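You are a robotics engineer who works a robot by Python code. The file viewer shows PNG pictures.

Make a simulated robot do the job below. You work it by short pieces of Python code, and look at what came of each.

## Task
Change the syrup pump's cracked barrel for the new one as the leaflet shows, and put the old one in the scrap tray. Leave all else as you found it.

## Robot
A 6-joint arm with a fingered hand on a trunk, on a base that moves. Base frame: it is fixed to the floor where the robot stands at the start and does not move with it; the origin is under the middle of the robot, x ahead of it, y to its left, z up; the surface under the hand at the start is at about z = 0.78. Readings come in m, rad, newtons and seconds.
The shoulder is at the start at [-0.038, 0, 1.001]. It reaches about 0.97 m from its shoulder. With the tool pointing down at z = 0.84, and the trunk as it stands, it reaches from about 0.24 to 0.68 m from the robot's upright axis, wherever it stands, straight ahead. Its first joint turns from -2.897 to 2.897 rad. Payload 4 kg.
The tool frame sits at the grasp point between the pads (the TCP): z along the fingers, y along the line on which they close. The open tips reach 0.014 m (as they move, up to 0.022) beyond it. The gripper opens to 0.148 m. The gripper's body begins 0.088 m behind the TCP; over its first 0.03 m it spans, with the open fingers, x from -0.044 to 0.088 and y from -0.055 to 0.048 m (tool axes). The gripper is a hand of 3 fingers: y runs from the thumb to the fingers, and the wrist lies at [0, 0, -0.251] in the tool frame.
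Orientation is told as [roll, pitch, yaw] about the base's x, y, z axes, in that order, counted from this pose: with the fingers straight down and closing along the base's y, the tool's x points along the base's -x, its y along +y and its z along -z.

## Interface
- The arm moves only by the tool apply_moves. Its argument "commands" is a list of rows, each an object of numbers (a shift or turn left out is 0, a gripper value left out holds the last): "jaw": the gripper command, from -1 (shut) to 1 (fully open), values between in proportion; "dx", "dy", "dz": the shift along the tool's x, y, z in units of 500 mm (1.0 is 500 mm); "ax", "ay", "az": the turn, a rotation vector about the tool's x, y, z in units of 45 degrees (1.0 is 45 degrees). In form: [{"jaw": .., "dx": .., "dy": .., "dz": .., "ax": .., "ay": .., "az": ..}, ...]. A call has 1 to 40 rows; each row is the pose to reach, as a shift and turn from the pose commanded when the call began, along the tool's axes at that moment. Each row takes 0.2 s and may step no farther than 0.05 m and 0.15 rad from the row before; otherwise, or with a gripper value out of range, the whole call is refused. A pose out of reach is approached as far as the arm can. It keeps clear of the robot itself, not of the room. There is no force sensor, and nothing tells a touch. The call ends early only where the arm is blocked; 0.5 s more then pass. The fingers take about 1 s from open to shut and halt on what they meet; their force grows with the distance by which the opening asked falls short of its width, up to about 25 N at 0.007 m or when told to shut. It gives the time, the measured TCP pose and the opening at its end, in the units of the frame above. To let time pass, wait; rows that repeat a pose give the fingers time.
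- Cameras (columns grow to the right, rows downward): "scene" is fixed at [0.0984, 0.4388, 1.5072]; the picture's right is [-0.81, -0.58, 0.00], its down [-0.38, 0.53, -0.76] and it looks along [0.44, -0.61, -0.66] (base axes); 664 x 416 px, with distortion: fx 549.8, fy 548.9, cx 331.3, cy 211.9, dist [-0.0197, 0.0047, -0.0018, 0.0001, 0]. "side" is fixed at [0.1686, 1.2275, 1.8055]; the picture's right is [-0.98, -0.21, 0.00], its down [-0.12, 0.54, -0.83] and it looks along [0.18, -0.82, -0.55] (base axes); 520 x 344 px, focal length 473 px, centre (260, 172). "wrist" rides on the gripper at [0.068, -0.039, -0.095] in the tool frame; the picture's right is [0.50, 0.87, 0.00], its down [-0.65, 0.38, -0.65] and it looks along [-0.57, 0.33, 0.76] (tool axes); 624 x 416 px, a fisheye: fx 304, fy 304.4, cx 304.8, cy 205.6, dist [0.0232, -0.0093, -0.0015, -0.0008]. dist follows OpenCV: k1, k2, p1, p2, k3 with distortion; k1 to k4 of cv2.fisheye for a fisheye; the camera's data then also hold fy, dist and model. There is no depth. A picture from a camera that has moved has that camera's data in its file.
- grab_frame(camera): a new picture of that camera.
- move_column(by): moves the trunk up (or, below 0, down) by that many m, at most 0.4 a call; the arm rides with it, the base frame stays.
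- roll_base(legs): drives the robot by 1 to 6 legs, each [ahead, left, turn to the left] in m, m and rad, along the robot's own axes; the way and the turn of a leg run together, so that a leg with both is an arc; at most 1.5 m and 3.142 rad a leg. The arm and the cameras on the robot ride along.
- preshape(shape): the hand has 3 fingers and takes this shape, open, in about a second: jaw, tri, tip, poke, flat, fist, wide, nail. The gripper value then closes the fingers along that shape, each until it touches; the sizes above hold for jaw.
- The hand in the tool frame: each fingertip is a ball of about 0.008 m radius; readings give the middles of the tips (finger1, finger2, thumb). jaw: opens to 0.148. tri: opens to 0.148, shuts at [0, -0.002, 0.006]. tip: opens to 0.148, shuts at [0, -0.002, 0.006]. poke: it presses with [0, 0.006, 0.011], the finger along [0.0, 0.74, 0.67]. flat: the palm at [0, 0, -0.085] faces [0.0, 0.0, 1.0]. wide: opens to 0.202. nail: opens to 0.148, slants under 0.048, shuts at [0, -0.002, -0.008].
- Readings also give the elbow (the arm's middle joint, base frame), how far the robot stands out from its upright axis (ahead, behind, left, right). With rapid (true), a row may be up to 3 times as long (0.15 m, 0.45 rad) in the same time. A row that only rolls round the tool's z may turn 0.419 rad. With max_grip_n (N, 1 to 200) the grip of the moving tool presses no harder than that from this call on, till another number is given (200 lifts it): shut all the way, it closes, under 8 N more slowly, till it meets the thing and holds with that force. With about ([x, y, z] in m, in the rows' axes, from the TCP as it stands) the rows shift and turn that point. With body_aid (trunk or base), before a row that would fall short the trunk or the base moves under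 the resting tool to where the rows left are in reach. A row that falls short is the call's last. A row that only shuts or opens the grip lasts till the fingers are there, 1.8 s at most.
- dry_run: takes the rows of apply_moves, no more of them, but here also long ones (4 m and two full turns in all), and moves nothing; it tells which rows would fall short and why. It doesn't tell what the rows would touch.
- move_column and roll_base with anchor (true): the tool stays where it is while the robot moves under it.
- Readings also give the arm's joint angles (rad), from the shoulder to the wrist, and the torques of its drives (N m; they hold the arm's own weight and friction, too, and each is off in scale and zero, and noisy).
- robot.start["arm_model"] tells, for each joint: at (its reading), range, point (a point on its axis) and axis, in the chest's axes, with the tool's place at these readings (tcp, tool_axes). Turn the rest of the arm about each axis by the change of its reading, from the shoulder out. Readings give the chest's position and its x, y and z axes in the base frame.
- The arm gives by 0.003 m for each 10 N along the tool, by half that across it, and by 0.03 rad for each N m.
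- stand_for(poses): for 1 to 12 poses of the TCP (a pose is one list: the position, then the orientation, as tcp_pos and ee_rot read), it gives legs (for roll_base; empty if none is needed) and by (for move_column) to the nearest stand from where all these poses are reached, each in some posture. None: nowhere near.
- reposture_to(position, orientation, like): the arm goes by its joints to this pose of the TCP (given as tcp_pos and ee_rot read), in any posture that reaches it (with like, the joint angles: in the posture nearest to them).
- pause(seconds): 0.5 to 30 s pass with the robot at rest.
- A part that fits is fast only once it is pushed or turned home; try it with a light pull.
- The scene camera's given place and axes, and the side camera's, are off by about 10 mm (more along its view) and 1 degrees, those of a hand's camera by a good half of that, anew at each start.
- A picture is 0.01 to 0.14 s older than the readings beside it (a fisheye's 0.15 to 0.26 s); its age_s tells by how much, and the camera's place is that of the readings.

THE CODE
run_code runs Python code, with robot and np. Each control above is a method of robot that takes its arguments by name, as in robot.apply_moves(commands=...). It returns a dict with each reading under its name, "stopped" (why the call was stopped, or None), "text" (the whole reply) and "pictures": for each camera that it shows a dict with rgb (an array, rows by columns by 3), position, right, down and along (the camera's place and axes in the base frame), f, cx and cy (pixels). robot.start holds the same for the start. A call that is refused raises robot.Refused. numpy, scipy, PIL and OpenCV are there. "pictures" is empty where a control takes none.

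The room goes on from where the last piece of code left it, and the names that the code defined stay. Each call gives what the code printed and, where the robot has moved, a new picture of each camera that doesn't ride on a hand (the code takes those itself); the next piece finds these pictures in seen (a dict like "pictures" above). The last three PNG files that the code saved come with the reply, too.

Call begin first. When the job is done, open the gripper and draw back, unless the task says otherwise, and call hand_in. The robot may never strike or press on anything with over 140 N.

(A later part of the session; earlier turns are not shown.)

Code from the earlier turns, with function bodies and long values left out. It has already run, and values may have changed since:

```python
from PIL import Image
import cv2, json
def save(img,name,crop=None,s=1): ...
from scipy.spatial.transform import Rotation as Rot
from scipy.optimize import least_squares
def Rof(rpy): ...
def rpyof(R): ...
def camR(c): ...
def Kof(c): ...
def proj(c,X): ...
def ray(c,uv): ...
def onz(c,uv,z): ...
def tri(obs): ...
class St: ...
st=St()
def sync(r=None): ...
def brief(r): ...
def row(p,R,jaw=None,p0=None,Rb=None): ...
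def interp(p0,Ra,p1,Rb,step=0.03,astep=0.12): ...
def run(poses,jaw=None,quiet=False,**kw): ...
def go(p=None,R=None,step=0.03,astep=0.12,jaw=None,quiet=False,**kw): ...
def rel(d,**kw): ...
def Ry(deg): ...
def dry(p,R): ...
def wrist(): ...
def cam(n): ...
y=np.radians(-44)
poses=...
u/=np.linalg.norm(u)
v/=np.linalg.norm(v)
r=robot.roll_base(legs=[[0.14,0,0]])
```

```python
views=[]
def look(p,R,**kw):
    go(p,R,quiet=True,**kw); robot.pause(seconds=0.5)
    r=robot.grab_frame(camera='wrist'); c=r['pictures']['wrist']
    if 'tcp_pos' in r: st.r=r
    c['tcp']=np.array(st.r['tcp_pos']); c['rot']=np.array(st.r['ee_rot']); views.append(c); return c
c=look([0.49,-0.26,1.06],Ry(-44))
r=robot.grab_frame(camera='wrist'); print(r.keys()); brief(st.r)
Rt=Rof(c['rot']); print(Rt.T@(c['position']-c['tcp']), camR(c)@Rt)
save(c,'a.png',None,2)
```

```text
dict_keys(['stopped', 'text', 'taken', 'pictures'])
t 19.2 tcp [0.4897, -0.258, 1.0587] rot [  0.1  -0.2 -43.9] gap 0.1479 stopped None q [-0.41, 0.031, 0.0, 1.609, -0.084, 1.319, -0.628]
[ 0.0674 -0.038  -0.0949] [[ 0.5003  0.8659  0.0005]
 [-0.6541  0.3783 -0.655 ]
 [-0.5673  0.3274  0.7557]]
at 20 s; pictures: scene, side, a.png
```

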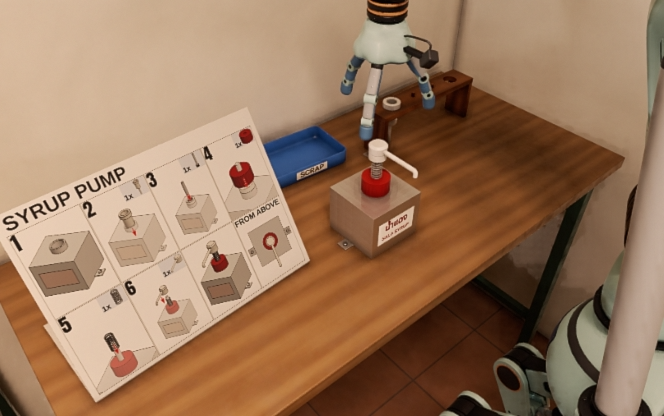

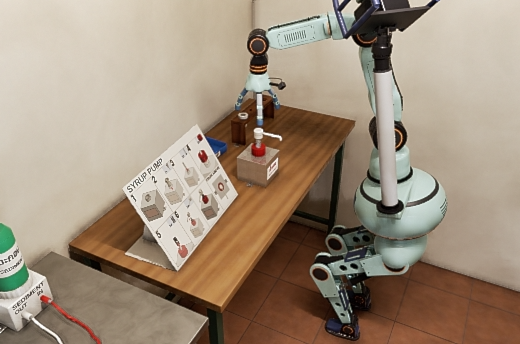

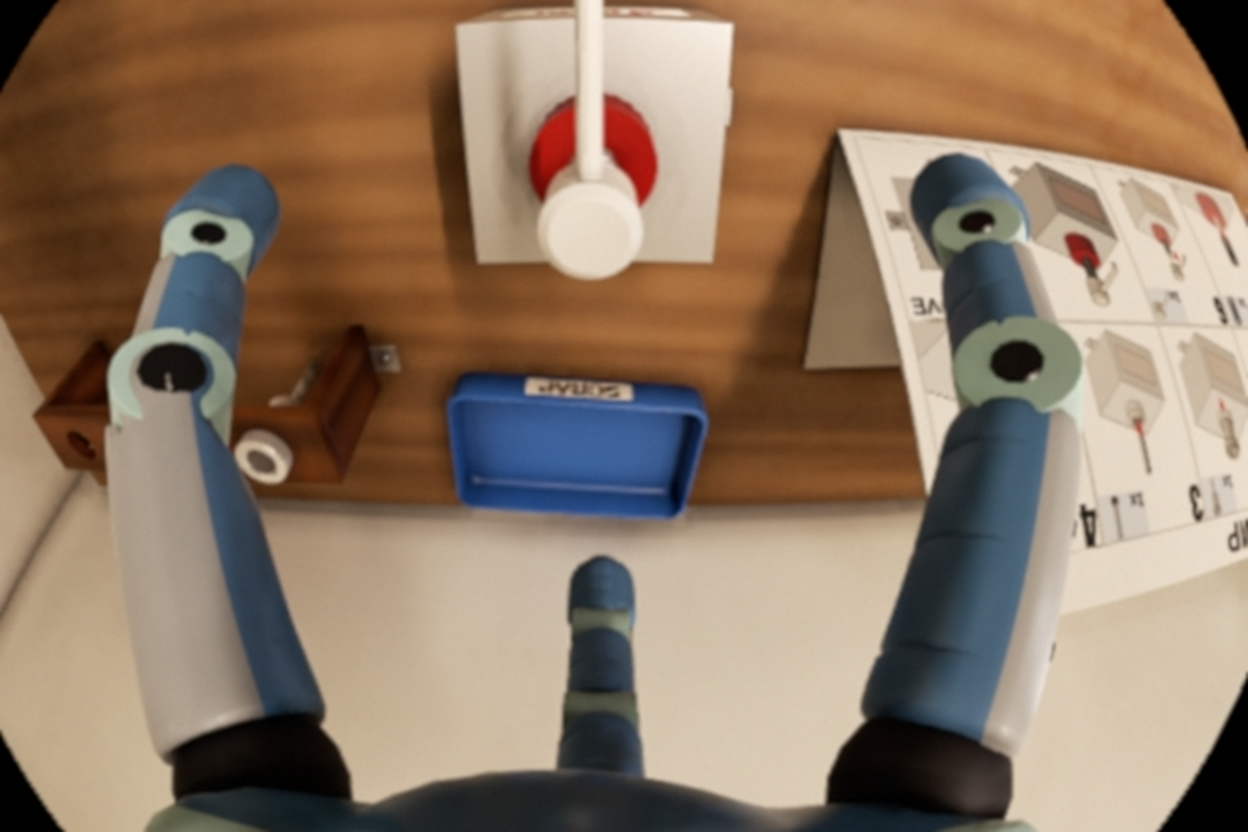

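```python
def look(p=None,R=None,**kw):
    if p is not None or R is not None: go(p,R,quiet=True,**kw)
    st.r=robot.pause(seconds=0.5)
    c=robot.grab_frame(camera='wrist')['pictures']['wrist']
    c['tcp']=np.array(st.r['tcp_pos']); c['rot']=np.array(st.r['ee_rot']); c['tips']=np.array(st.r['fingertips']); c['id']=len(views); views.append(c); return c
views=[]
PC=np.array([0.495,-0.262,0])
def az(d): return np.array([np.cos(np.radians(d)),np.sin(np.radians(d)),0])
ext=[]
for yaw,back,z in [(-44,0.0,1.04),(-44,0.08,1.04),(10,0.04,1.05),(-104,0.05,1.05),(-164,0.03,1.06),(-224,0.02,1.08)]:
    c=look(PC-back*az(yaw+30)+[0,0,z],Ry(yaw)); brief(st.r)
    Rt=Rof(c['rot']); print(Rt.T@(c['position']-c['tcp']))
    ext.append((cam('scene'),cam('side'),st.r))
def grid(ims,name,cols=2,s=1):
    ims=[(i['rgb'] if isinstance(i,dict) else i) for i in ims]
    h=max(i.shape[0] for i in ims);w=max(i.shape[1] for i in ims);rows=(len(ims)+cols-1)//cols
    G=np.zeros((rows*h,cols*w,3),np.uint8)
    for k,i in enumerate(ims): G[k//cols*h:k//cols*h+i.shape[0],k%cols*w:k%cols*w+i.shape[1]]=i
    save(G,name,None,s)
grid(views,'a.png',2,1.25)
```

```text
t 20.9 tcp [0.495, -0.2617, 1.0374] rot [  0.1  -0.2 -43.9] gap 0.1479 stopped None q [-0.398, 0.052, 0.0, 1.637, -0.082, 1.269, -0.637]
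[ 0.0683 -0.0389 -0.0964]
t 22.4 tcp [0.4188, -0.2424, 1.0396] rot [  0.   -0.2 -43.9] gap 0.1479 stopped None q [-0.489, -0.134, 0.0, 1.88, -0.101, 1.222, -0.538]
[ 0.0692 -0.0378 -0.0927]
t 24.8 tcp [0.4646, -0.2883, 1.0497] rot [ 0.2  0.  10.1] gap 0.1479 stopped None q [-0.337, -0.04, 0.0, 1.723, -0.063, 1.274, -1.644]
[ 0.0673 -0.0379 -0.0956]
t 29.1 tcp [0.482, -0.2125, 1.0488] rot [  -0.1   -0.2 -104. ] gap 0.1479 stopped None q [-0.522, 0.042, 0.0, 1.634, -0.103, 1.3, 0.539]
[ 0.0671 -0.039  -0.0947]
t 31.9 tcp [0.5174, -0.2396, 1.0592] rot [  -0.1    0.1 -163.9] gap 0.1479 stopped None q [-0.442, 0.113, 0.0, 1.494, -0.086, 1.354, 1.496]
[ 0.0672 -0.0399 -0.096 ]
t 34.5 tcp [0.516, -0.2665, 1.0784] rot [  0.   -0.2 136. ] gap 0.1479 stopped None q [-0.382, 0.094, 0.0, 1.464, -0.072, 1.403, 2.478]
[ 0.0662 -0.0387 -0.0942]
at 34 s; pictures: scene, side, a.png
```

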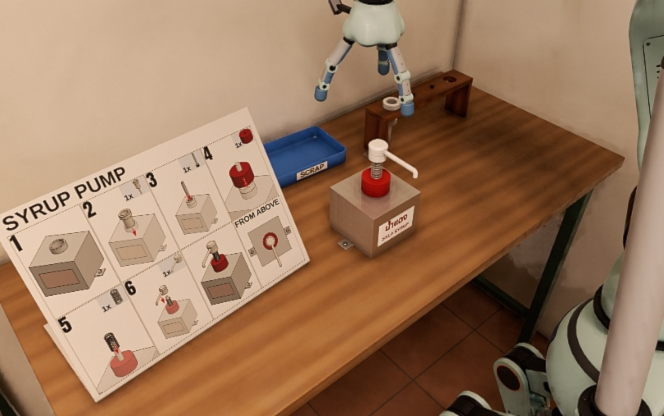

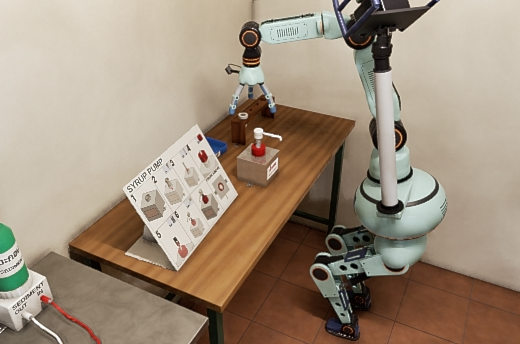

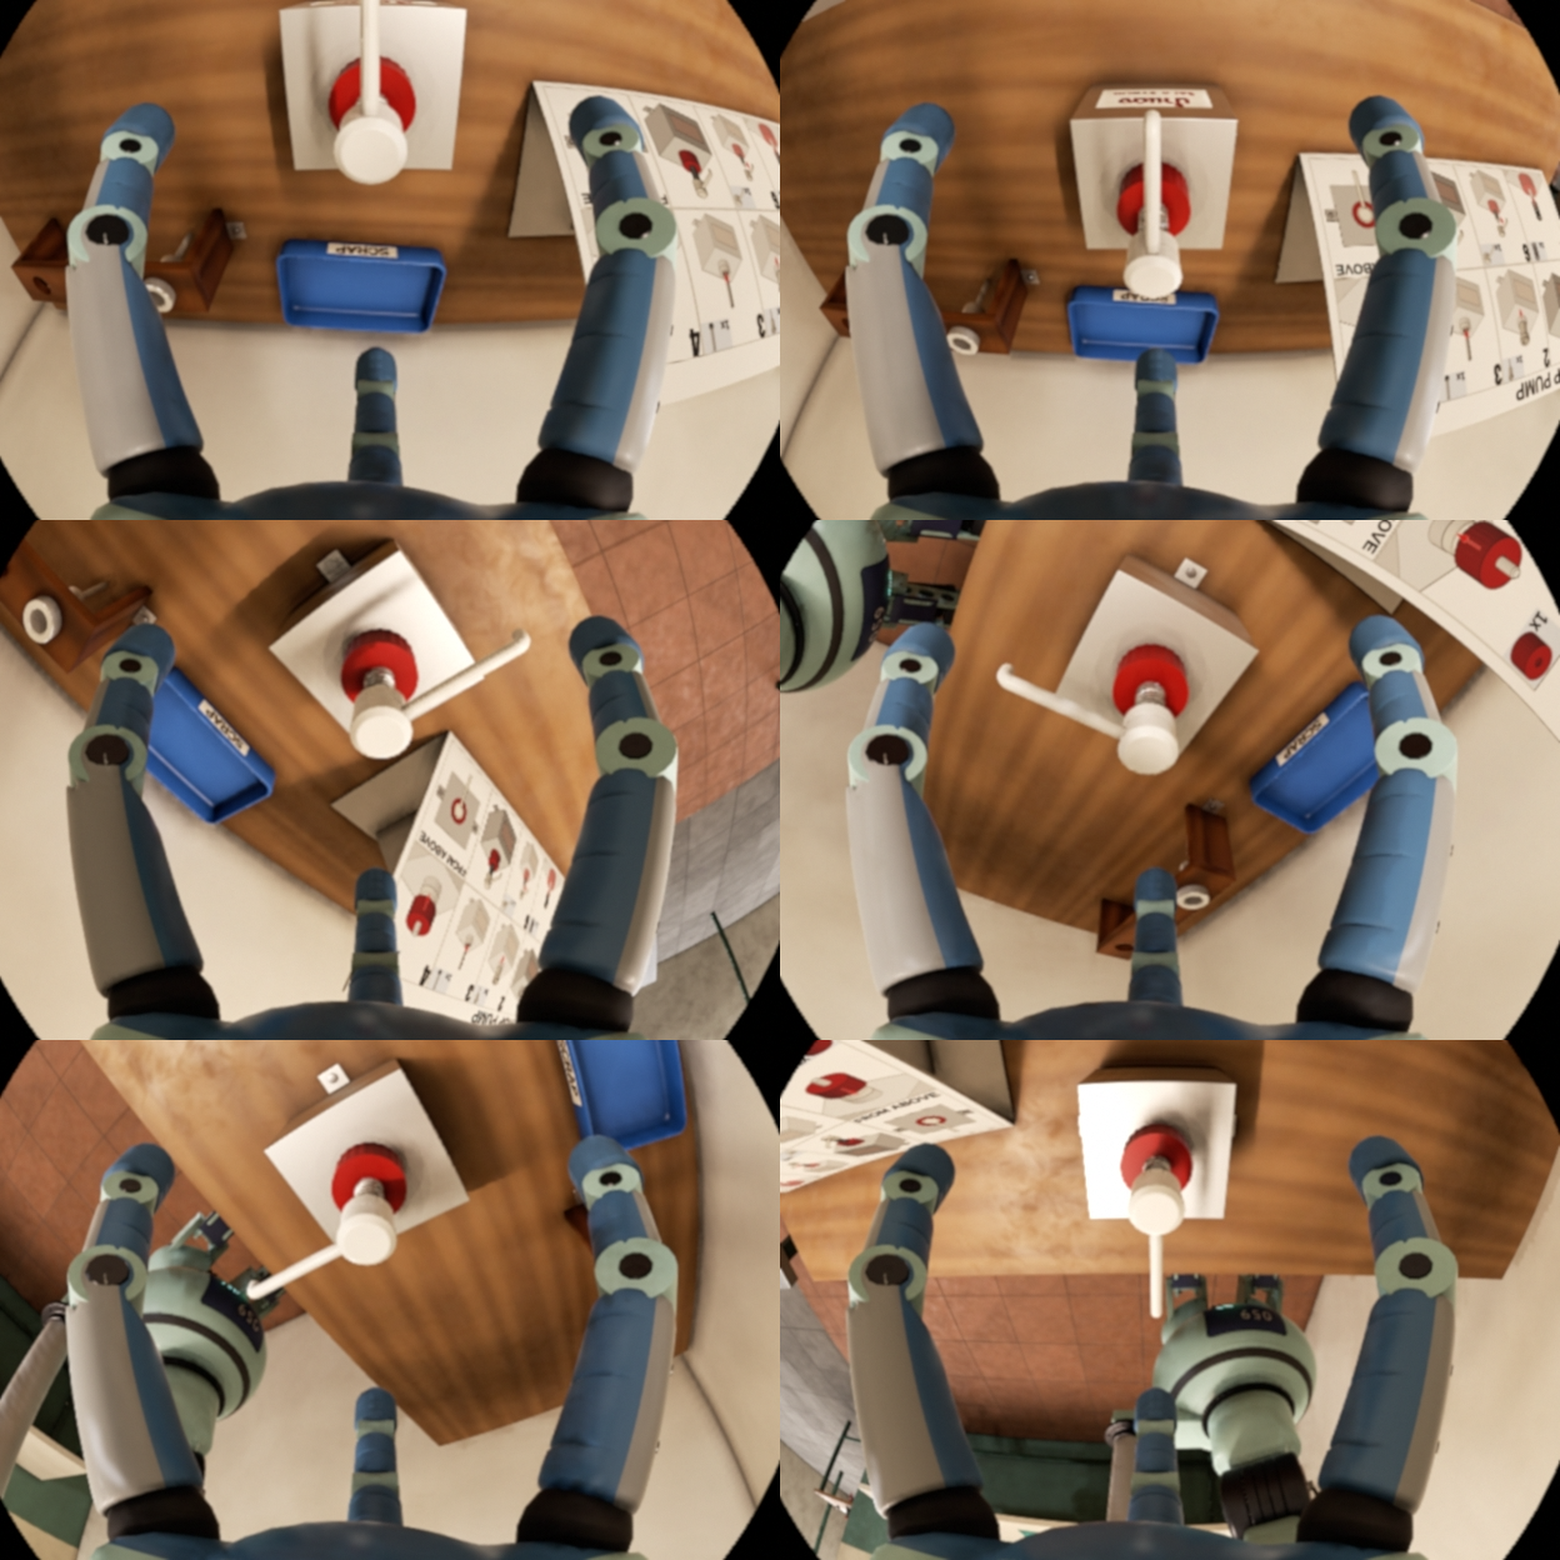

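```python
from scipy.ndimage import map_coordinates, gaussian_filter
MP=np.array([0.068,-0.039,-0.095])
MRs=[camR(c)@Rof(c['rot']) for c in views]
U_,_,Vt=np.linalg.svd(np.mean(MRs,0)); MR=U_@Vt; print(MR)
print(np.mean([Rof(c['rot']).T@(c['position']-c['tcp']) for c in views],0))
def orth(M):
    a,_,b=np.linalg.svd(M); return a@b
def toolof(c):
    Rt=orth(camR(c)).T@MR
    return c['position']-Rt@MP,Rt
for c in views:
    p,Rt=toolof(c); print(p,c['tcp'],np.degrees(rpyof(Rt)).round(2),np.degrees(c['rot']).round(2))
def adj(c,d):
    # d: 3 shift (camera axes), 3 rotation
    Rc=orth(camR(c)); o=dict(c); o['position']=c['position']+Rc.T@d[:3]
    Rn=Rot.from_rotvec(d[3:6]).as_matrix()@Rc; o['right'],o['down'],o['along']=Rn
    return o
man={0:dict(FR=(280,9),FL=(466,9),BL=(453,168),BR=(295,169)),1:dict(FR=(1071,119),FL=(1238,119),BL=(1222,248),BR=(1087,248)),
2:dict(FR=(399,549),BR=(270,648)),3:dict(FL=(1119,569),BL=(1258,651)),4:dict(FL=(265,1151),BL=(401,1068),BR=(468,1198)),5:dict(BL=(1078,1083),BR=(1235,1084),FR=(1224,1218),FL=(1090,1218))}
def tank(t):
    x,y,z,a,h=t; uu=az(np.degrees(a)); vv=az(np.degrees(a)+90); C=np.array([x,y,z])
    return dict(FR=C-h*uu-h*vv,FL=C-h*uu+h*vv,BL=C+h*uu+h*vv,BR=C+h*uu-h*vv)
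def res(x):
    T=tank(x[6:]);o=[]
    for i,m in man.items():
        c=adj(views[i],x[:6])
        for k,uv in m.items():
            q=(np.array(uv)-[780*(i%2),520*(i//2)]+0.5)/1.25-0.5
            o+=list(proj(c,T[k])[0]-q)
    return np.r_[o,x[:3]/0.006*0.5,x[3:6]/0.01*0.5]
s=least_squares(res,np.r_[np.zeros(6),0.5,-0.26,0.87,-0.245,0.06]); print(s.x,np.std(s.fun),s.fun.round(1))
x0=s.x
```

```text
[[ 0.5003  0.8659  0.0001]
 [-0.6551  0.3786 -0.6539]
 [-0.5662  0.3271  0.7566]]
[ 0.0676 -0.0387 -0.0949]
[ 0.4947 -0.2615  1.0387] [ 0.495  -0.2617  1.0374] [ -0.    -0.14 -43.85] [  0.11  -0.17 -43.89]
[ 0.4187 -0.2407  1.0372] [ 0.4188 -0.2424  1.0396] [ -0.06  -0.15 -43.9 ] [  0.    -0.17 -43.95]
[ 0.4652 -0.2869  1.0505] [ 0.4646 -0.2883  1.0497] [ 0.27 -0.08 10.12] [ 0.17  0.   10.08]
[ 0.4818 -0.2134  1.0486] [ 0.482  -0.2125  1.0488] [  -0.11   -0.27 -103.99] [  -0.11   -0.23 -103.99]
[ 0.5163 -0.239   1.0603] [ 0.5174 -0.2396  1.0592] [   0.02    0.03 -164.04] [  -0.06    0.06 -163.92]
[ 0.5146 -0.2656  1.0775] [ 0.516  -0.2665  1.0784] [  0.    -0.13 136.02] [  0.    -0.23 136.02]
[ 0.0024 -0.0013  0.001  -0.0035  0.0025 -0.0266  0.49   -0.2607  0.8719 -0.2704  0.0598] 0.7025442989493108 [ 0.5  0.9  0.5  0.6 -1.4  0.4  1.  -0.  -0.3  0.9 -0.1  0.5 -0.   0.4  0.4  0.8  0.9 -0.6  0.2 -2.1 -1.5 -0.3 -0.6 -1.1 -0.1 -0.8 -0.1 -0.3  1.2  0.1 -0.2
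  0.7  0.4 -0.3 -0.5 -0.2  0.   0.3  0.2 -0.1  0.1 -0.2  0.1 -1.3]
at 34 s; pictures: none, as the robot has not moved
```

```python
prev=None
for i in range(5):
    r=robot.pause(seconds=0.5)
    for j in range(2):
        c=robot.grab_frame(camera='wrist')['pictures']['wrist']
        g=cv2.cvtColor(c['rgb'],cv2.COLOR_RGB2GRAY).astype(np.float32)[10:170,220:380]
        if prev is None: prev=g
        print(r['time'],r['tcp_pos'],r['ee_rot'],toolof(c)[0],rpyof(toolof(c)[1]),np.round(cv2.phaseCorrelate(prev,g)[0],2),r['joint angles'],r['chest position'])
```

```text
35.0 [0.516, -0.2665, 1.0784] [0.001, -0.004, 2.376] [ 0.5146 -0.2656  1.0775] [ 0.     -0.0023  2.3744] [0. 0.] [-0.382, 0.094, 0.0, 1.464, -0.072, 1.403, 2.478] [0.0036, -0.2982, 1.0067]
35.0 [0.516, -0.2665, 1.0784] [0.001, -0.004, 2.376] [ 0.5146 -0.2656  1.0775] [ 0.     -0.0023  2.3744] [-0.    0.03] [-0.382, 0.094, 0.0, 1.464, -0.072, 1.403, 2.478] [0.0036, -0.2982, 1.0067]
35.5 [0.516, -0.2665, 1.0784] [0.001, -0.004, 2.376] [ 0.5146 -0.2656  1.0775] [ 0.0001 -0.0023  2.3744] [-0.02  0.02] [-0.382, 0.094, 0.0, 1.464, -0.072, 1.403, 2.478] [0.0036, -0.2982, 1.0067]
35.5 [0.516, -0.2665, 1.0784] [0.001, -0.004, 2.376] [ 0.5146 -0.2656  1.0775] [ 0.0001 -0.0023  2.3744] [-0.02  0.03] [-0.382, 0.094, 0.0, 1.464, -0.072, 1.403, 2.478] [0.0036, -0.2982, 1.0067]
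36.0 [0.516, -0.2665, 1.0784] [0.001, -0.004, 2.376] [ 0.5146 -0.2656  1.0775] [ 0.     -0.0023  2.3744] [0.01 0.01] [-0.382, 0.094, 0.0, 1.464, -0.072, 1.403, 2.478] [0.0036, -0.2982, 1.0067]
36.0 [0.516, -0.2665, 1.0784] [0.001, -0.004, 2.376] [ 0.5146 -0.2656  1.0775] [ 0.     -0.0023  2.3744] [0.01 0.02] [-0.382, 0.094, 0.0, 1.464, -0.072, 1.403, 2.478] [0.0036, -0.2982, 1.0067]
36.5 [0.516, -0.2665, 1.0784] [0.001, -0.004, 2.376] [ 0.5146 -0.2656  1.0775] [ 0.     -0.0023  2.3744] [-0.03  0.02] [-0.382, 0.094, 0.0, 1.464, -0.072, 1.403, 2.478] [0.0036, -0.2982, 1.0067]
36.5 [0.516, -0.2665, 1.0784] [0.001, -0.004, 2.376] [ 0.5146 -0.2656  1.0775] [ 0.     -0.0023  2.3744] [0.   0.02] [-0.382, 0.094, 0.0, 1.464, -0.072, 1.403, 2.478] [0.0036, -0.2982, 1.0067]
37.0 [0.516, -0.2665, 1.0784] [0.001, -0.004, 2.376] [ 0.5146 -0.2656  1.0775] [ 0.     -0.0023  2.3744] [0.   0.01] [-0.382, 0.094, 0.0, 1.464, -0.072, 1.403, 2.478] [0.0036, -0.2982, 1.0067]
37.0 [0.516, -0.2665, 1.0784] [0.001, -0.004, 2.376] [ 0.5146 -0.2656  1.0775] [ 0.     -0.0023  2.3744] [-0.03 -0.  ] [-0.382, 0.094, 0.0, 1.464, -0.072, 1.403, 2.478] [0.0036, -0.2982, 1.0067]
at 37 s; pictures: scene, side
```

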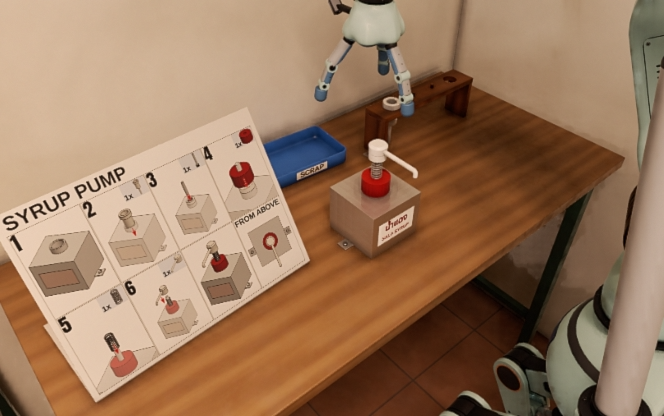

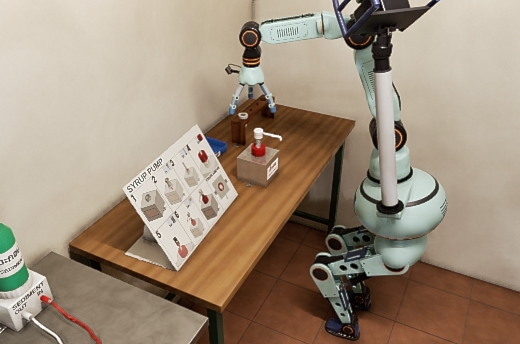

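```python
def lin(c):
    if 'fl' not in c: c['fl']=gaussian_filter(c['rgb'].astype(float),(0.6,0.6,0))
    return c['fl']
def edges(c,X,T,rng=4,thr=6,img=None,chan=None):
    img=lin(c) if img is None else img
    a=proj(c,X);b=proj(c,X+T*1e-4);t=b-a;t/=np.linalg.norm(t,axis=1)[:,None];n=np.c_[-t[:,1],t[:,0]]
    s=np.arange(-rng-1,rng+1.01,0.25); pts=a[:,None,:]+n[:,None,:]*s[None,:,None]
    V=np.stack([map_coordinates(img[...,k],[pts[...,1],pts[...,0]],order=3,mode='nearest') for k in range(3)],-1)
    if chan is not None: V=(V@np.array(chan,float))[...,None]
    G=np.linalg.norm(V[:,4:]-V[:,:-4],axis=2); ss=s[2:-2]
    k=G[:,1:-1].argmax(1)+1; i=np.arange(len(X))
    g0,g1,g2=G[i,k-1],G[i,k],G[i,k+1]
    off=ss[k]+0.25*0.5*(g0-g2)/np.minimum(g0-2*g1+g2,-1e-9)
    H,W=img.shape[:2]
    ok=(g1>thr)&(g1>=g0)&(g1>=g2)&(np.abs(off)<rng)&(a[:,0]>4)&(a[:,0]<W-5)&(a[:,1]>4)&(a[:,1]<H-5)
    return a+n*off[:,None],n,ok
def sq(t,n=14):
    T=tank(t);K=['FR','FL','BL','BR'];X=[];D=[]
    for i in range(4):
        A,B=T[K[i]],T[K[(i+1)%4]]
        for f in np.linspace(0.06,0.94,n): X.append(A+(B-A)*f);D.append((B-A)/np.linalg.norm(B-A))
    return np.array(X),np.array(D)
def fromtool(c,p,Rt):
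    o=dict(c);o['position']=p+Rt@MP;o['right'],o['down'],o['along']=MR@Rt.T;return o
for mode in ['cam','read','mean']:
    def base(c):
        if mode=='cam': return c
        if mode=='read': return fromtool(c,c['tcp'],Rof(c['rot']))
        p,Rt=toolof(c); return fromtool(c,(p+c['tcp'])/2,orth(Rt+Rof(c['rot'])))
    x=x0.copy()
    for it in range(3):
        E=[edges(adj(base(c),x[:6]),*sq(x[6:]),rng=3,thr=12,img=lin(c)) for c in views[:6]]
        def res(x):
            X,_=sq(x[6:]);o=[]
            for c,(e,n,ok) in zip(views,E): o+=list((((proj(adj(base(c),x[:6]),X)-e)*n).sum(1))[ok])
            return np.r_[o,x[:3]/0.006*0.5,x[3:6]/0.01*0.5]
        s=least_squares(res,x,loss='soft_l1',f_scale=0.4);x=s.x
    print(mode,x,np.median(np.abs(s.fun)),len(s.fun))
```

```text
cam [ 0.0042 -0.0009  0.0038 -0.013   0.0072 -0.0281  0.4903 -0.2607  0.8691 -0.2763  0.0604] 0.391763696313826 295
read [-0.0008  0.0039  0.0028 -0.017  -0.0133 -0.0186  0.4909 -0.2616  0.8754 -0.2574  0.0597] 0.2801063854357658 289
mean [ 0.0014 -0.0019  0.0059 -0.0128 -0.0039 -0.0234  0.4906 -0.2611  0.8677 -0.2661  0.0602] 0.23658610048231477 295
at 37 s; pictures: none, as the robot has not moved
```

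```python
def tilt(yaw,fw=0,sd=0):
    a=az(yaw+30); rgt=az(yaw+120)
    return Rot.from_rotvec(-rgt*np.radians(fw)).as_matrix()@Rot.from_rotvec(a*np.radians(sd)).as_matrix()@Ry(yaw)
def aim(T,d,R,up=15):
    # tool position so that T is at distance d from the camera, 'up' degrees above the picture's centre
    Rc=MR@R.T; dirn=Rc[2]*np.cos(np.radians(up))-Rc[1]*np.sin(np.radians(up))
    return np.array(T)-dirn*d-R@MP
TIPS=np.array([[0.071,0.041,0.006],[-0.071,0.041,0.006],[0,-0.082,0.006]])
T=np.array([0.4906,-0.261,0.90])
plan=[]
for yaw,fw,sd,d,up in [(-164,25,0,0.28,18),(-134,-25,0,0.29,5),(-104,0,25,0.29,15),(-104,35,0,0.26,18),(-74,0,-25,0.29,15),(-44,30,0,0.29,18),(-44,-25,0,0.29,5),(-14,0,20,0.29,15)]:
    R=tilt(yaw,fw,sd);p=aim(T,d,R,up);plan.append((p,R));print(yaw,fw,sd,p,(p+TIPS@R.T).round(3).tolist(),'wrist',p+R@[0,0,-0.25])
    print(robot.dry_run(commands=[row(p,R)])['text'].split('\n')[0])
```

```text
-164 25 0 [ 0.5573 -0.1915  1.035 ] [[0.632, -0.216, 1.012], [0.504, -0.247, 1.064], [0.53, -0.117, 1.012]] wrist [ 0.6307 -0.1155  1.2616]
every row is in reach
-134 -25 0 [ 0.496  -0.238   1.0656] [[0.575, -0.217, 1.077], [0.479, -0.308, 1.026], [0.437, -0.182, 1.077]] wrist [ 0.4705 -0.3405  1.2922]
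every row is in reach
-104 0 25 [ 0.4097 -0.2343  1.0504] [[0.463, -0.176, 1.075], [0.435, -0.312, 1.045], [0.339, -0.212, 1.015]] wrist [ 0.3081 -0.2634  1.2769]
every row is in reach
-104 35 0 [ 0.4624 -0.1636  1.0056] [[0.522, -0.115, 0.977], [0.482, -0.231, 1.048], [0.386, -0.154, 0.977]] wrist [ 0.4229 -0.0258  1.2104]
every row is in reach
-74 0 -25 [ 0.5047 -0.1774  1.0506] [[0.518, -0.104, 1.015], [0.562, -0.236, 1.045], [0.429, -0.197, 1.075]] wrist [ 0.5781 -0.1014  1.2771]
every row is in reach
-44 30 0 [ 0.3783 -0.2332  1.0321] [[0.364, -0.156, 1.006], [0.45, -0.251, 1.068], [0.33, -0.294, 1.006]] wrist [ 0.257  -0.203   1.2486]
would fall short: row 1 (row 1: joint 6 at its end (1 is at the shoulder); short by 0.118 m and 2.478 rad; another posture of the arm reaches the last pose; with body_aid the robot looks for a place from which the rows are in reach)
-44 -25 0 [ 0.4676 -0.2556  1.0656] [[0.446, -0.177, 1.077], [0.537, -0.273, 1.026], [0.412, -0.315, 1.077]] wrist [ 0.5701 -0.2811  1.2922]
would fall short: row 1 (row 1: joint 6 at its end (1 is at the shoulder); short by 0.044 m and 2.67 rad; another posture of the arm reaches the last pose; with body_aid the robot looks for a place from which the rows are in reach)
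-14 0 20 [ 0.4602 -0.329   1.0559] [[0.402, -0.274, 1.075], [0.538, -0.304, 1.05], [0.439, -0.403, 1.026]] wrist [ 0.4838 -0.4112  1.2908]
would fall short: row 1 (row 1: joint 6 at its end (1 is at the shoulder); short by 0.065 m and 2.025 rad; another posture of the arm reaches the last pose; with body_aid the robot looks for a place from which the rows are in reach)
at 37 s; pictures: scene, side
```

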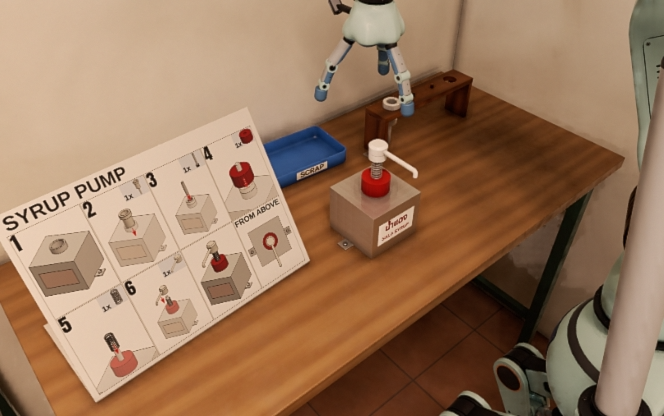

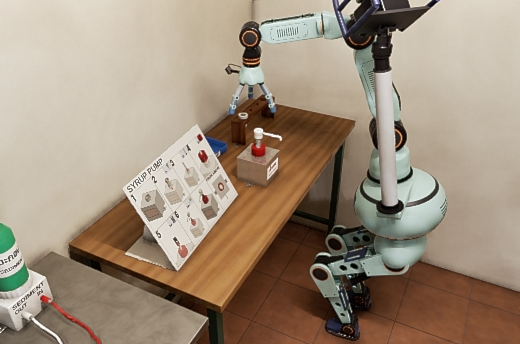

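```python
R=tilt(-224,25,0); plan[0]=(aim(T,0.29,R,18),R)
for c in views: c['cmd']=None
def hop(p,R,up=0.03):
    mid=(st.p+p)/2; mid[2]=max(st.p[2],p[2])+up
    Rm=Rot.from_rotvec(Rot.from_matrix(R@st.R.T).as_rotvec()/2).as_matrix()@st.R
    return run(interp(st.p,st.R,mid,Rm)+interp(mid,Rm,p,R),quiet=True)
for p,R in plan:
    r=hop(p,R)
    if r['stopped']: break
    c=look(); c['cmd']=(st.p.copy(),st.R.copy()); print(st.p,c['tcp'],toolof(c)[0])
grid(views[6:],'a.png',3,1)
```

```text
[ 0.5913 -0.2859  1.0417] [ 0.5845 -0.2858  1.0513] [ 0.5834 -0.2836  1.0494]
[ 0.496  -0.238   1.0656] [ 0.4864 -0.236   1.0726] [ 0.4862 -0.2343  1.0702]
[ 0.4097 -0.2343  1.0504] [ 0.4027 -0.2294  1.0536] [ 0.4045 -0.2309  1.0548]
[ 0.4624 -0.1636  1.0056] [ 0.4549 -0.1611  1.0091] [ 0.4561 -0.1617  1.0101]
[ 0.5047 -0.1774  1.0506] [ 0.4968 -0.1758  1.0588] [ 0.4963 -0.1739  1.0578]
[ 0.3783 -0.2332  1.0321] [ 0.3738 -0.2316  1.0344] [ 0.372  -0.2304  1.0343]
[ 0.4676 -0.2556  1.0656] [ 0.461  -0.2511  1.0719] [ 0.4605 -0.2513  1.0688]
[ 0.4602 -0.329   1.0559] [ 0.4521 -0.326   1.062 ] [ 0.451  -0.3264  1.0607]
at 58 s; pictures: scene, side, a.png
```

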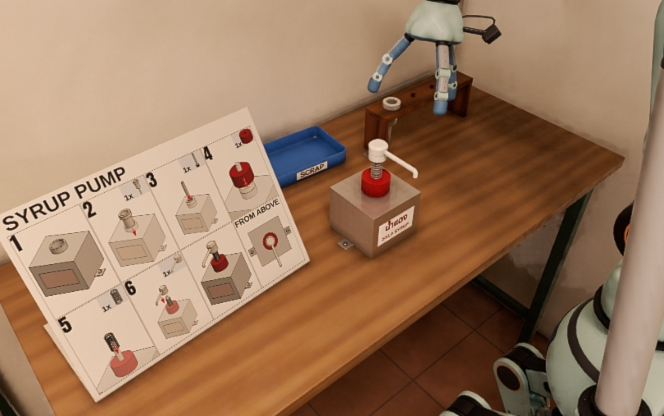

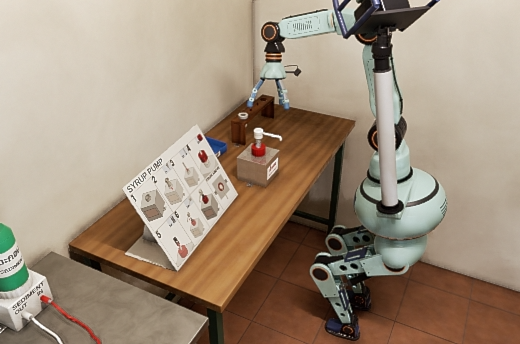

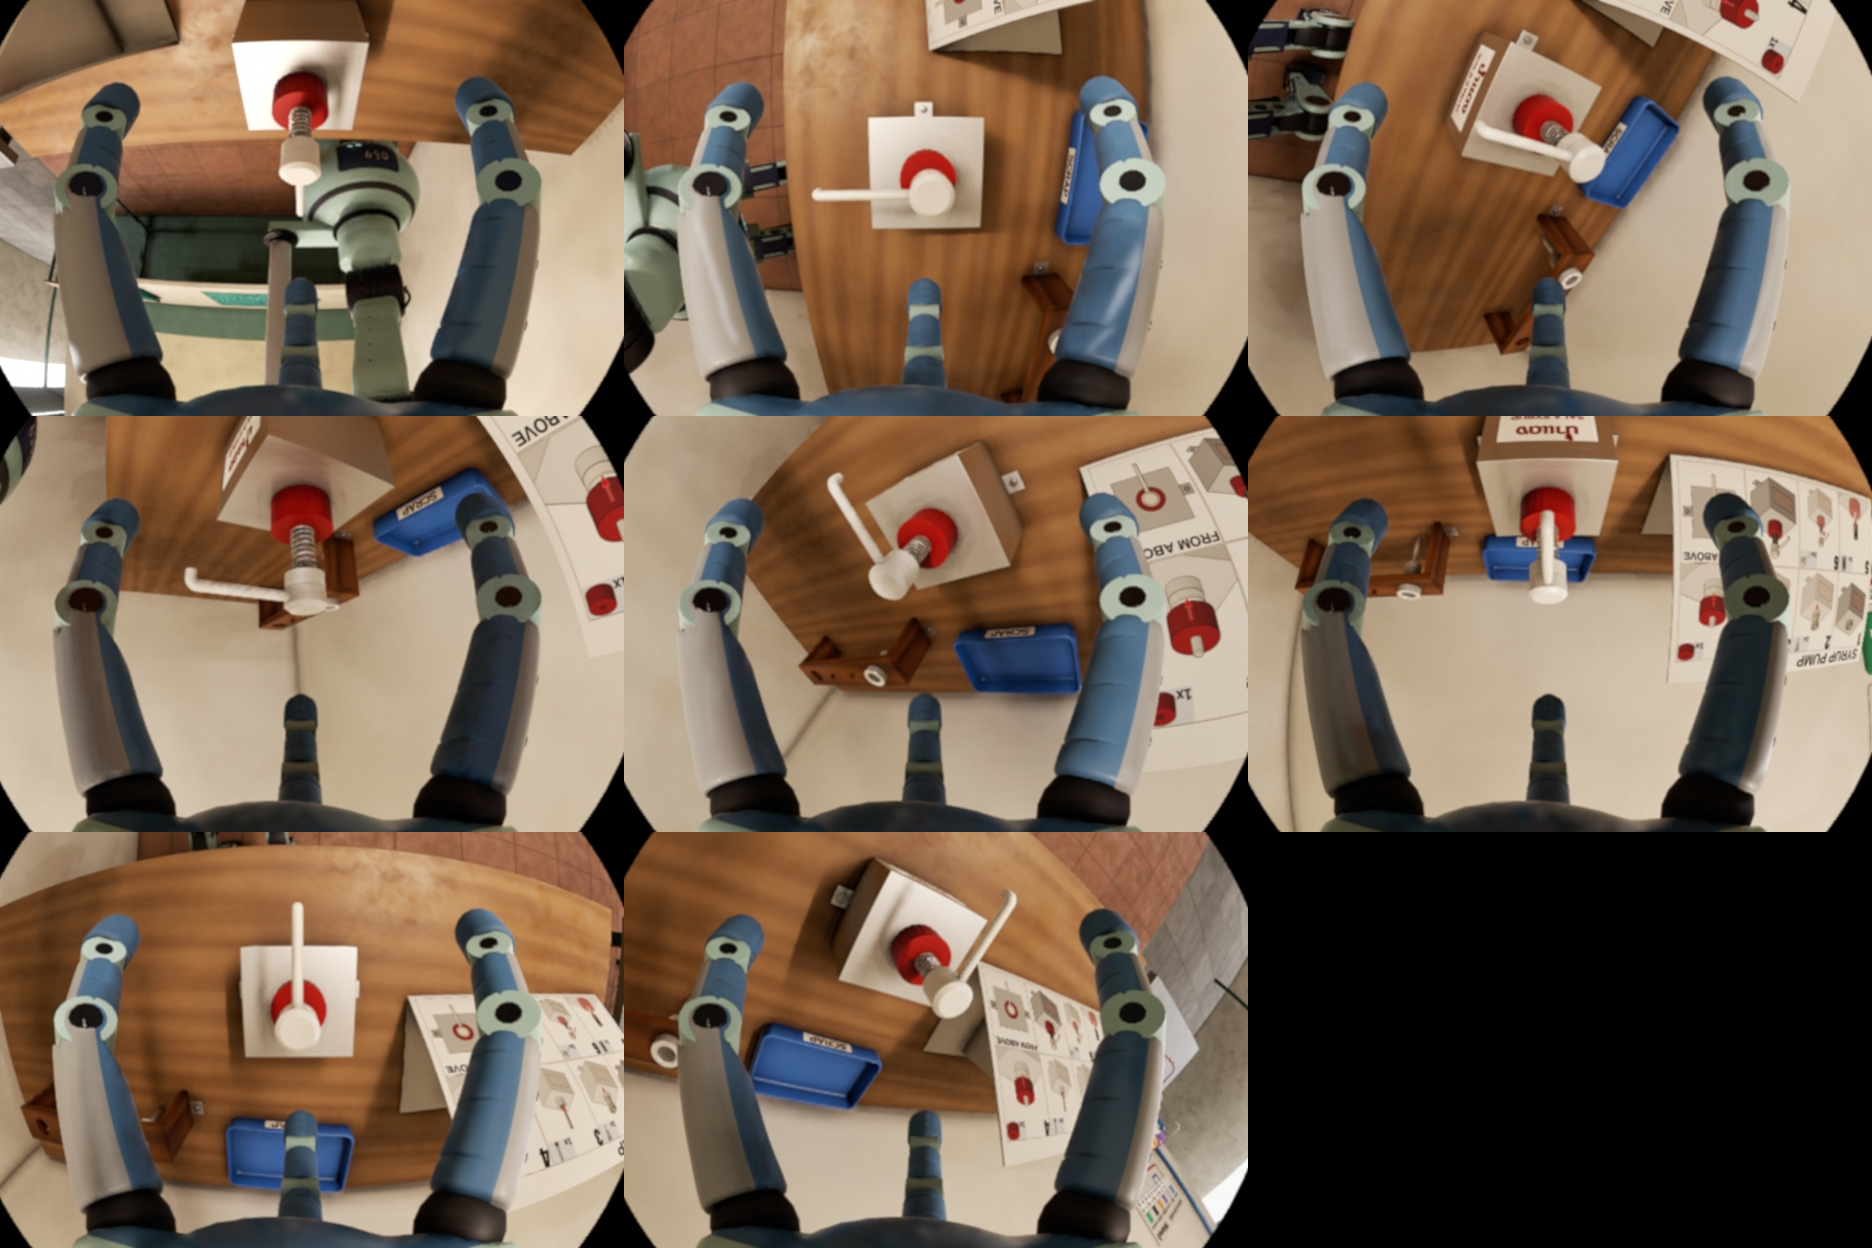

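```python
print(st.r['text'])
for c in views[6:]: print(np.degrees(Rot.from_matrix(Rof(c['rot'])@c['cmd'][1].T).as_rotvec()).round(2), c['tcp']-c['cmd'][0])
def base(c):
    p,Rt=toolof(c); return fromtool(c,(p+c['tcp'])/2,orth(Rt+Rof(c['rot'])))
for c in views: lin(c)
B=[base(c) for c in views]
x=np.r_[0.0014,-0.0019,0.0059,-0.0128,-0.0039,-0.0234,0.4906,-0.2611,0.8677,-0.2661,0.0602]
for it in range(4):
    E=[edges(adj(c,x[:6]),*sq(x[6:]),rng=4 if it<2 else 3,thr=12) for c in B]
    def res(x):
        X,_=sq(x[6:]);o=[]
        for c,(e,n,ok) in zip(B,E): o+=list((((proj(adj(c,x[:6]),X)-e)*n).sum(1))[ok])
        return np.r_[o,x[:3]/0.006*0.5,x[3:6]/0.01*0.5]
    s=least_squares(res,x,loss='soft_l1',f_scale=0.4);x=s.x
    print(x,np.median(np.abs(s.fun)),len(s.fun))
xc=x.copy()
```

```text
time: 58.0
tcp_pos: [0.4521, -0.326, 1.062]
ee_rot: [0.304, 0.126, -0.217]
finger_gap: 0.1479
shape: jaw
fingertips: [[0.0712, 0.0405, 0.0056], [-0.0708, 0.0411, 0.0062], [0.0006, -0.0817, 0.0059]]
joint angles: [-0.021, -0.021, 0.0, 1.689, 0.304, 1.412, -1.628]
joint torques: [-0.33, -12.86, 0.18, -7.22, 0.25, 0.19, 0.04]
elbow: [0.1287, -0.33, 1.3648]
trunk travel left (down, up): [-0.15, 0.167]
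robot x, y, heading: [0.0666, -0.3086, -0.248]
stands out: [0.458, 0.316, 0.361, 0.26]
chest position: [0.0036, -0.2982, 1.0067]
chest axes: [[0.9508, -0.24, -0.196], [0.2448, 0.9696, 0.0], [0.1901, -0.048, 0.9806]]
[-0.51 -2.5   0.09] [-0.0068  0.0001  0.0096]
[-0.29 -2.45 -0.02] [-0.0096  0.002   0.007 ]
[-0.2  -2.48 -0.1 ] [-0.007   0.0049  0.0032]
[-0.57 -2.56 -0.04] [-0.0075  0.0025  0.0035]
[-0.46 -2.67 -0.14] [-0.0079  0.0016  0.0082]
[-0.69 -2.68 -0.06] [-0.0045  0.0016  0.0023]
[-0.36 -2.58  0.06] [-0.0066  0.0045  0.0063]
[-0.64 -2.55  0.06] [-0.0081  0.003   0.0061]
[ 0.0066 -0.0009 -0.0011  0.0007  0.0093 -0.0106  0.4903 -0.2607  0.875  -0.2624  0.0604] 0.3455977980720534 538
[ 0.0031  0.0049 -0.0048 -0.0071 -0.0016 -0.0144  0.4904 -0.261   0.88   -0.2592  0.0604] 0.27968889807737274 704
[ 0.003   0.0053 -0.0048 -0.0084 -0.0019 -0.0141  0.4904 -0.261   0.8801 -0.2587  0.0604] 0.2790382062935086 702
[ 0.003   0.0053 -0.0048 -0.0082 -0.0019 -0.0141  0.4905 -0.261   0.8801 -0.2587  0.0604] 0.27767388163077056 703
at 58 s; pictures: none, as the robot has not moved
```

```python
STD=['time','tcp_pos','ee_rot','finger_gap','shape','fingertips','joint angles','joint torques','elbow','joints allow','trunk travel','robot x','stands out','chest']
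def extra(r): return [l for l in r['text'].split('\n') if not any(l.startswith(k) for k in STD)]
def run(poses,jaw=None,quiet=False,**kw):
    i=0
    while i<len(poses):
        ch=[]
        for q in poses[i:i+40]:
            if ch and np.linalg.norm(Rot.from_matrix(st.R.T@q[1]).as_rotvec())>2.9: break
            ch.append(q)
        r=robot.apply_moves(commands=[row(p,R,jaw) for p,R in ch],**kw); st.r=r; i+=len(ch)
        if jaw is not None: st.jaw=jaw
        ex=extra(r)
        if ex: print('NOTE',ex)
        if r['stopped'] or any('short' in e for e in ex):
            print('STOPPED',r['stopped']); brief(r); sync(r); r['stopped']=r['stopped'] or 'short'; return r
        st.p,st.R=np.array(ch[-1][0]),ch[-1][1]
    if not quiet: brief(r)
    return r
def brief(r):
    print('t',r['time'],'tcp',r['tcp_pos'],'err mm',((np.array(r['tcp_pos'])-st.p)*1000).round(1),'rot',np.degrees(r['ee_rot']).round(1),'gap',r['finger_gap'],'stop',r['stopped'])
def meas():
    c=robot.grab_frame(camera='wrist')['pictures']['wrist']; p,Rt=toolof(c)
    return (p+np.array(st.r['tcp_pos']))/2,orth(Rt+Rof(st.r['ee_rot']))
def resync(n=4):
    dp=[];dr=[];p0=st.p.copy()
    for i in range(n):
        go(p0+[0,0,0.004*((i+1)%2)],quiet=True); p,R=meas(); dp.append(p-st.p); dr.append(Rot.from_matrix(R@st.R.T).as_rotvec())
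    print('resync',np.mean(dp,0),np.std(dp,0),np.degrees(np.mean(dr,0)))
    st.p=st.p+np.mean(dp,0); st.R=Rot.from_rotvec(np.mean(dr,0)).as_matrix()@st.R
sync(); go([0.47,-0.29,1.07],Ry(-44)); resync()
def draw(c,curves,crop,s,cols=None):
    im=np.array(Image.fromarray(c['rgb']).crop(crop).resize((int((crop[2]-crop[0])*s),int((crop[3]-crop[1])*s)),Image.BICUBIC))
    for k,X in enumerate(curves):
        uv=(proj(c,X)-crop[:2]+0.5)*s-0.5; col=(cols or [(0,255,0),(0,255,255),(255,255,0),(255,0,255)]*9)[k]
        for q in uv:
            if np.all(np.abs(q)<5000): cv2.circle(im,(int(q[0]*16),int(q[1]*16)),16,col,-1,cv2.LINE_AA,4)
    return im
def circ(C,r,n=36,R=np.eye(3)):
    a=np.linspace(0,2*np.pi,n,endpoint=False); return np.array(C)+r*np.c_[np.cos(a),np.sin(a),0*a]@R.T
def ctan(n=36,R=np.eye(3)):
    a=np.linspace(0,2*np.pi,n,endpoint=False); return np.c_[-np.sin(a),np.cos(a),0*a]@R.T
def ball(c,C,r,n=24):
    d=C-c['position'];d/=np.linalg.norm(d);a=np.cross(d,[0.3,0.5,0.8]);a/=np.linalg.norm(a);b=np.cross(d,a)
    return circ(C,r,n,np.c_[a,b,d])
c=adj(B[9],xc[:6]); p,Rt=toolof(B[9])
Image.fromarray(draw(c,[sq(xc[6:])[0]]+[ball(c,p+Rt@t,0.008) for t in views[9]['tips']],(40,0,584,350),3)).save('a.png')
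```

```text
t 59.6 tcp [0.4702, -0.2915, 1.0696] err mm [ 0.2 -1.5 -0.4] rot [  0.1   0.2 -43.9] gap 0.1479 stop None
resync [ 0.0008 -0.0013 -0.0002] [0.0002 0.0008 0.0005] [0.2227 0.1085 0.0577]
at 62 s; pictures: scene, side, a.png
```

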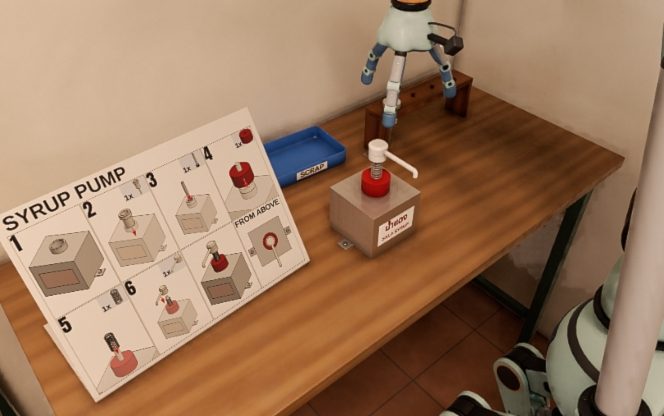

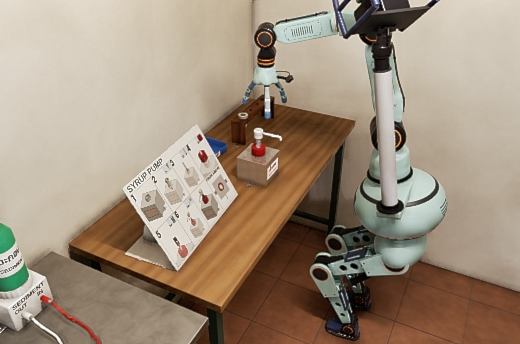

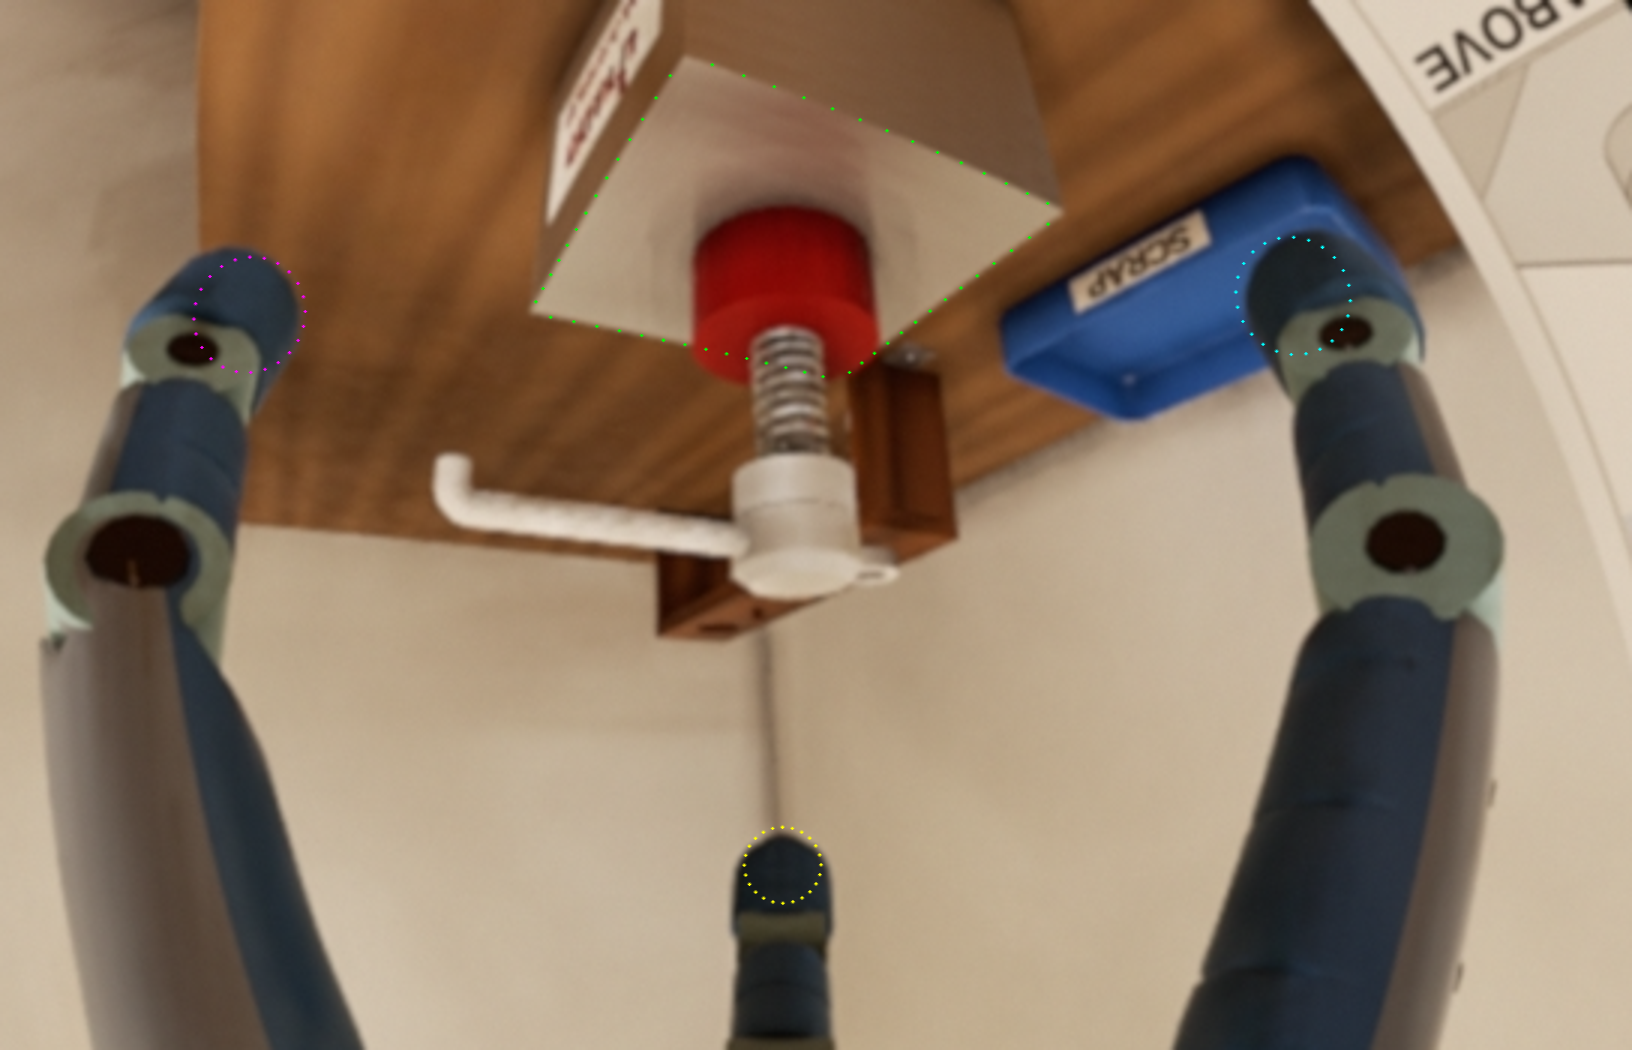

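```python
def pv(c,d):
    p,Rt=toolof(c); return fromtool(c,p+d[:3],Rot.from_rotvec(d[3:6]).as_matrix()@Rt)
N=len(B); x=np.r_[xc,np.zeros(6*N)]
for it in range(3):
    E=[edges(adj(pv(c,x[11+6*i:17+6*i]),x[:6]),*sq(x[6:11],20),rng=2.5,thr=12) for i,c in enumerate(B)]
    def res(x):
        X,_=sq(x[6:11],20);o=[]
        for i,(c,(e,n,ok)) in enumerate(zip(B,E)): o+=list((((proj(adj(pv(c,x[11+6*i:17+6*i]),x[:6]),X)-e)*n).sum(1))[ok])
        o=np.array(o); o=np.sign(o)*np.sqrt(2*0.09*(np.sqrt(1+o**2/0.09)-1))/0.5
        d=x[11:].reshape(-1,6)
        return np.r_[o,x[:3]/0.006,x[3:6]/0.01,(d[:,:3]/0.0006).ravel(),(d[:,3:]/0.001).ravel()]
    s=least_squares(res,x,x_scale=0.001);x=s.x
    print(x[:11],np.median(np.abs(s.fun))*0.5)
cov=np.linalg.inv(s.jac.T@s.jac); print(np.sqrt(np.diag(cov))[:11])
CAL=x[:6].copy(); TK=x[6:11].copy()
V=[adj(pv(c,x[11+6*i:17+6*i]),x[:6]) for i,c in enumerate(B)]
AX=np.array([TK[0],TK[1],0])
def Z(z): return AX+[0,0,z]
ims=[]
for i in [9,6,11,10]:
    c=V[i]; q=proj(c,Z(0.93))[0].astype(int); crop=(q[0]-65,q[1]-70,q[0]+65,q[1]+70)
    ims.append(draw(c,[circ(Z(0.907),0.0235),circ(Z(0.883),0.0235),circ(Z(0.972),0.0145),circ(Z(0.947),0.0145)],crop,6))
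grid(ims,'a.png')
```

```text
[ 0.0024  0.0042 -0.0045 -0.0055 -0.0045 -0.0116  0.4904 -0.2609  0.8798 -0.255   0.0603] 0.09604525026080149
[ 0.0025  0.0041 -0.0044 -0.0053 -0.0044 -0.0117  0.4904 -0.2609  0.8798 -0.255   0.0603] 0.09619144330196619
[ 0.0025  0.0041 -0.0044 -0.0053 -0.0044 -0.0117  0.4904 -0.2609  0.8799 -0.255   0.0603] 0.09639989651052515
[0.0006 0.0007 0.0016 0.0014 0.0023 0.002  0.0002 0.0002 0.0007 0.0028 0.0004]
at 62 s; pictures: a.png
```

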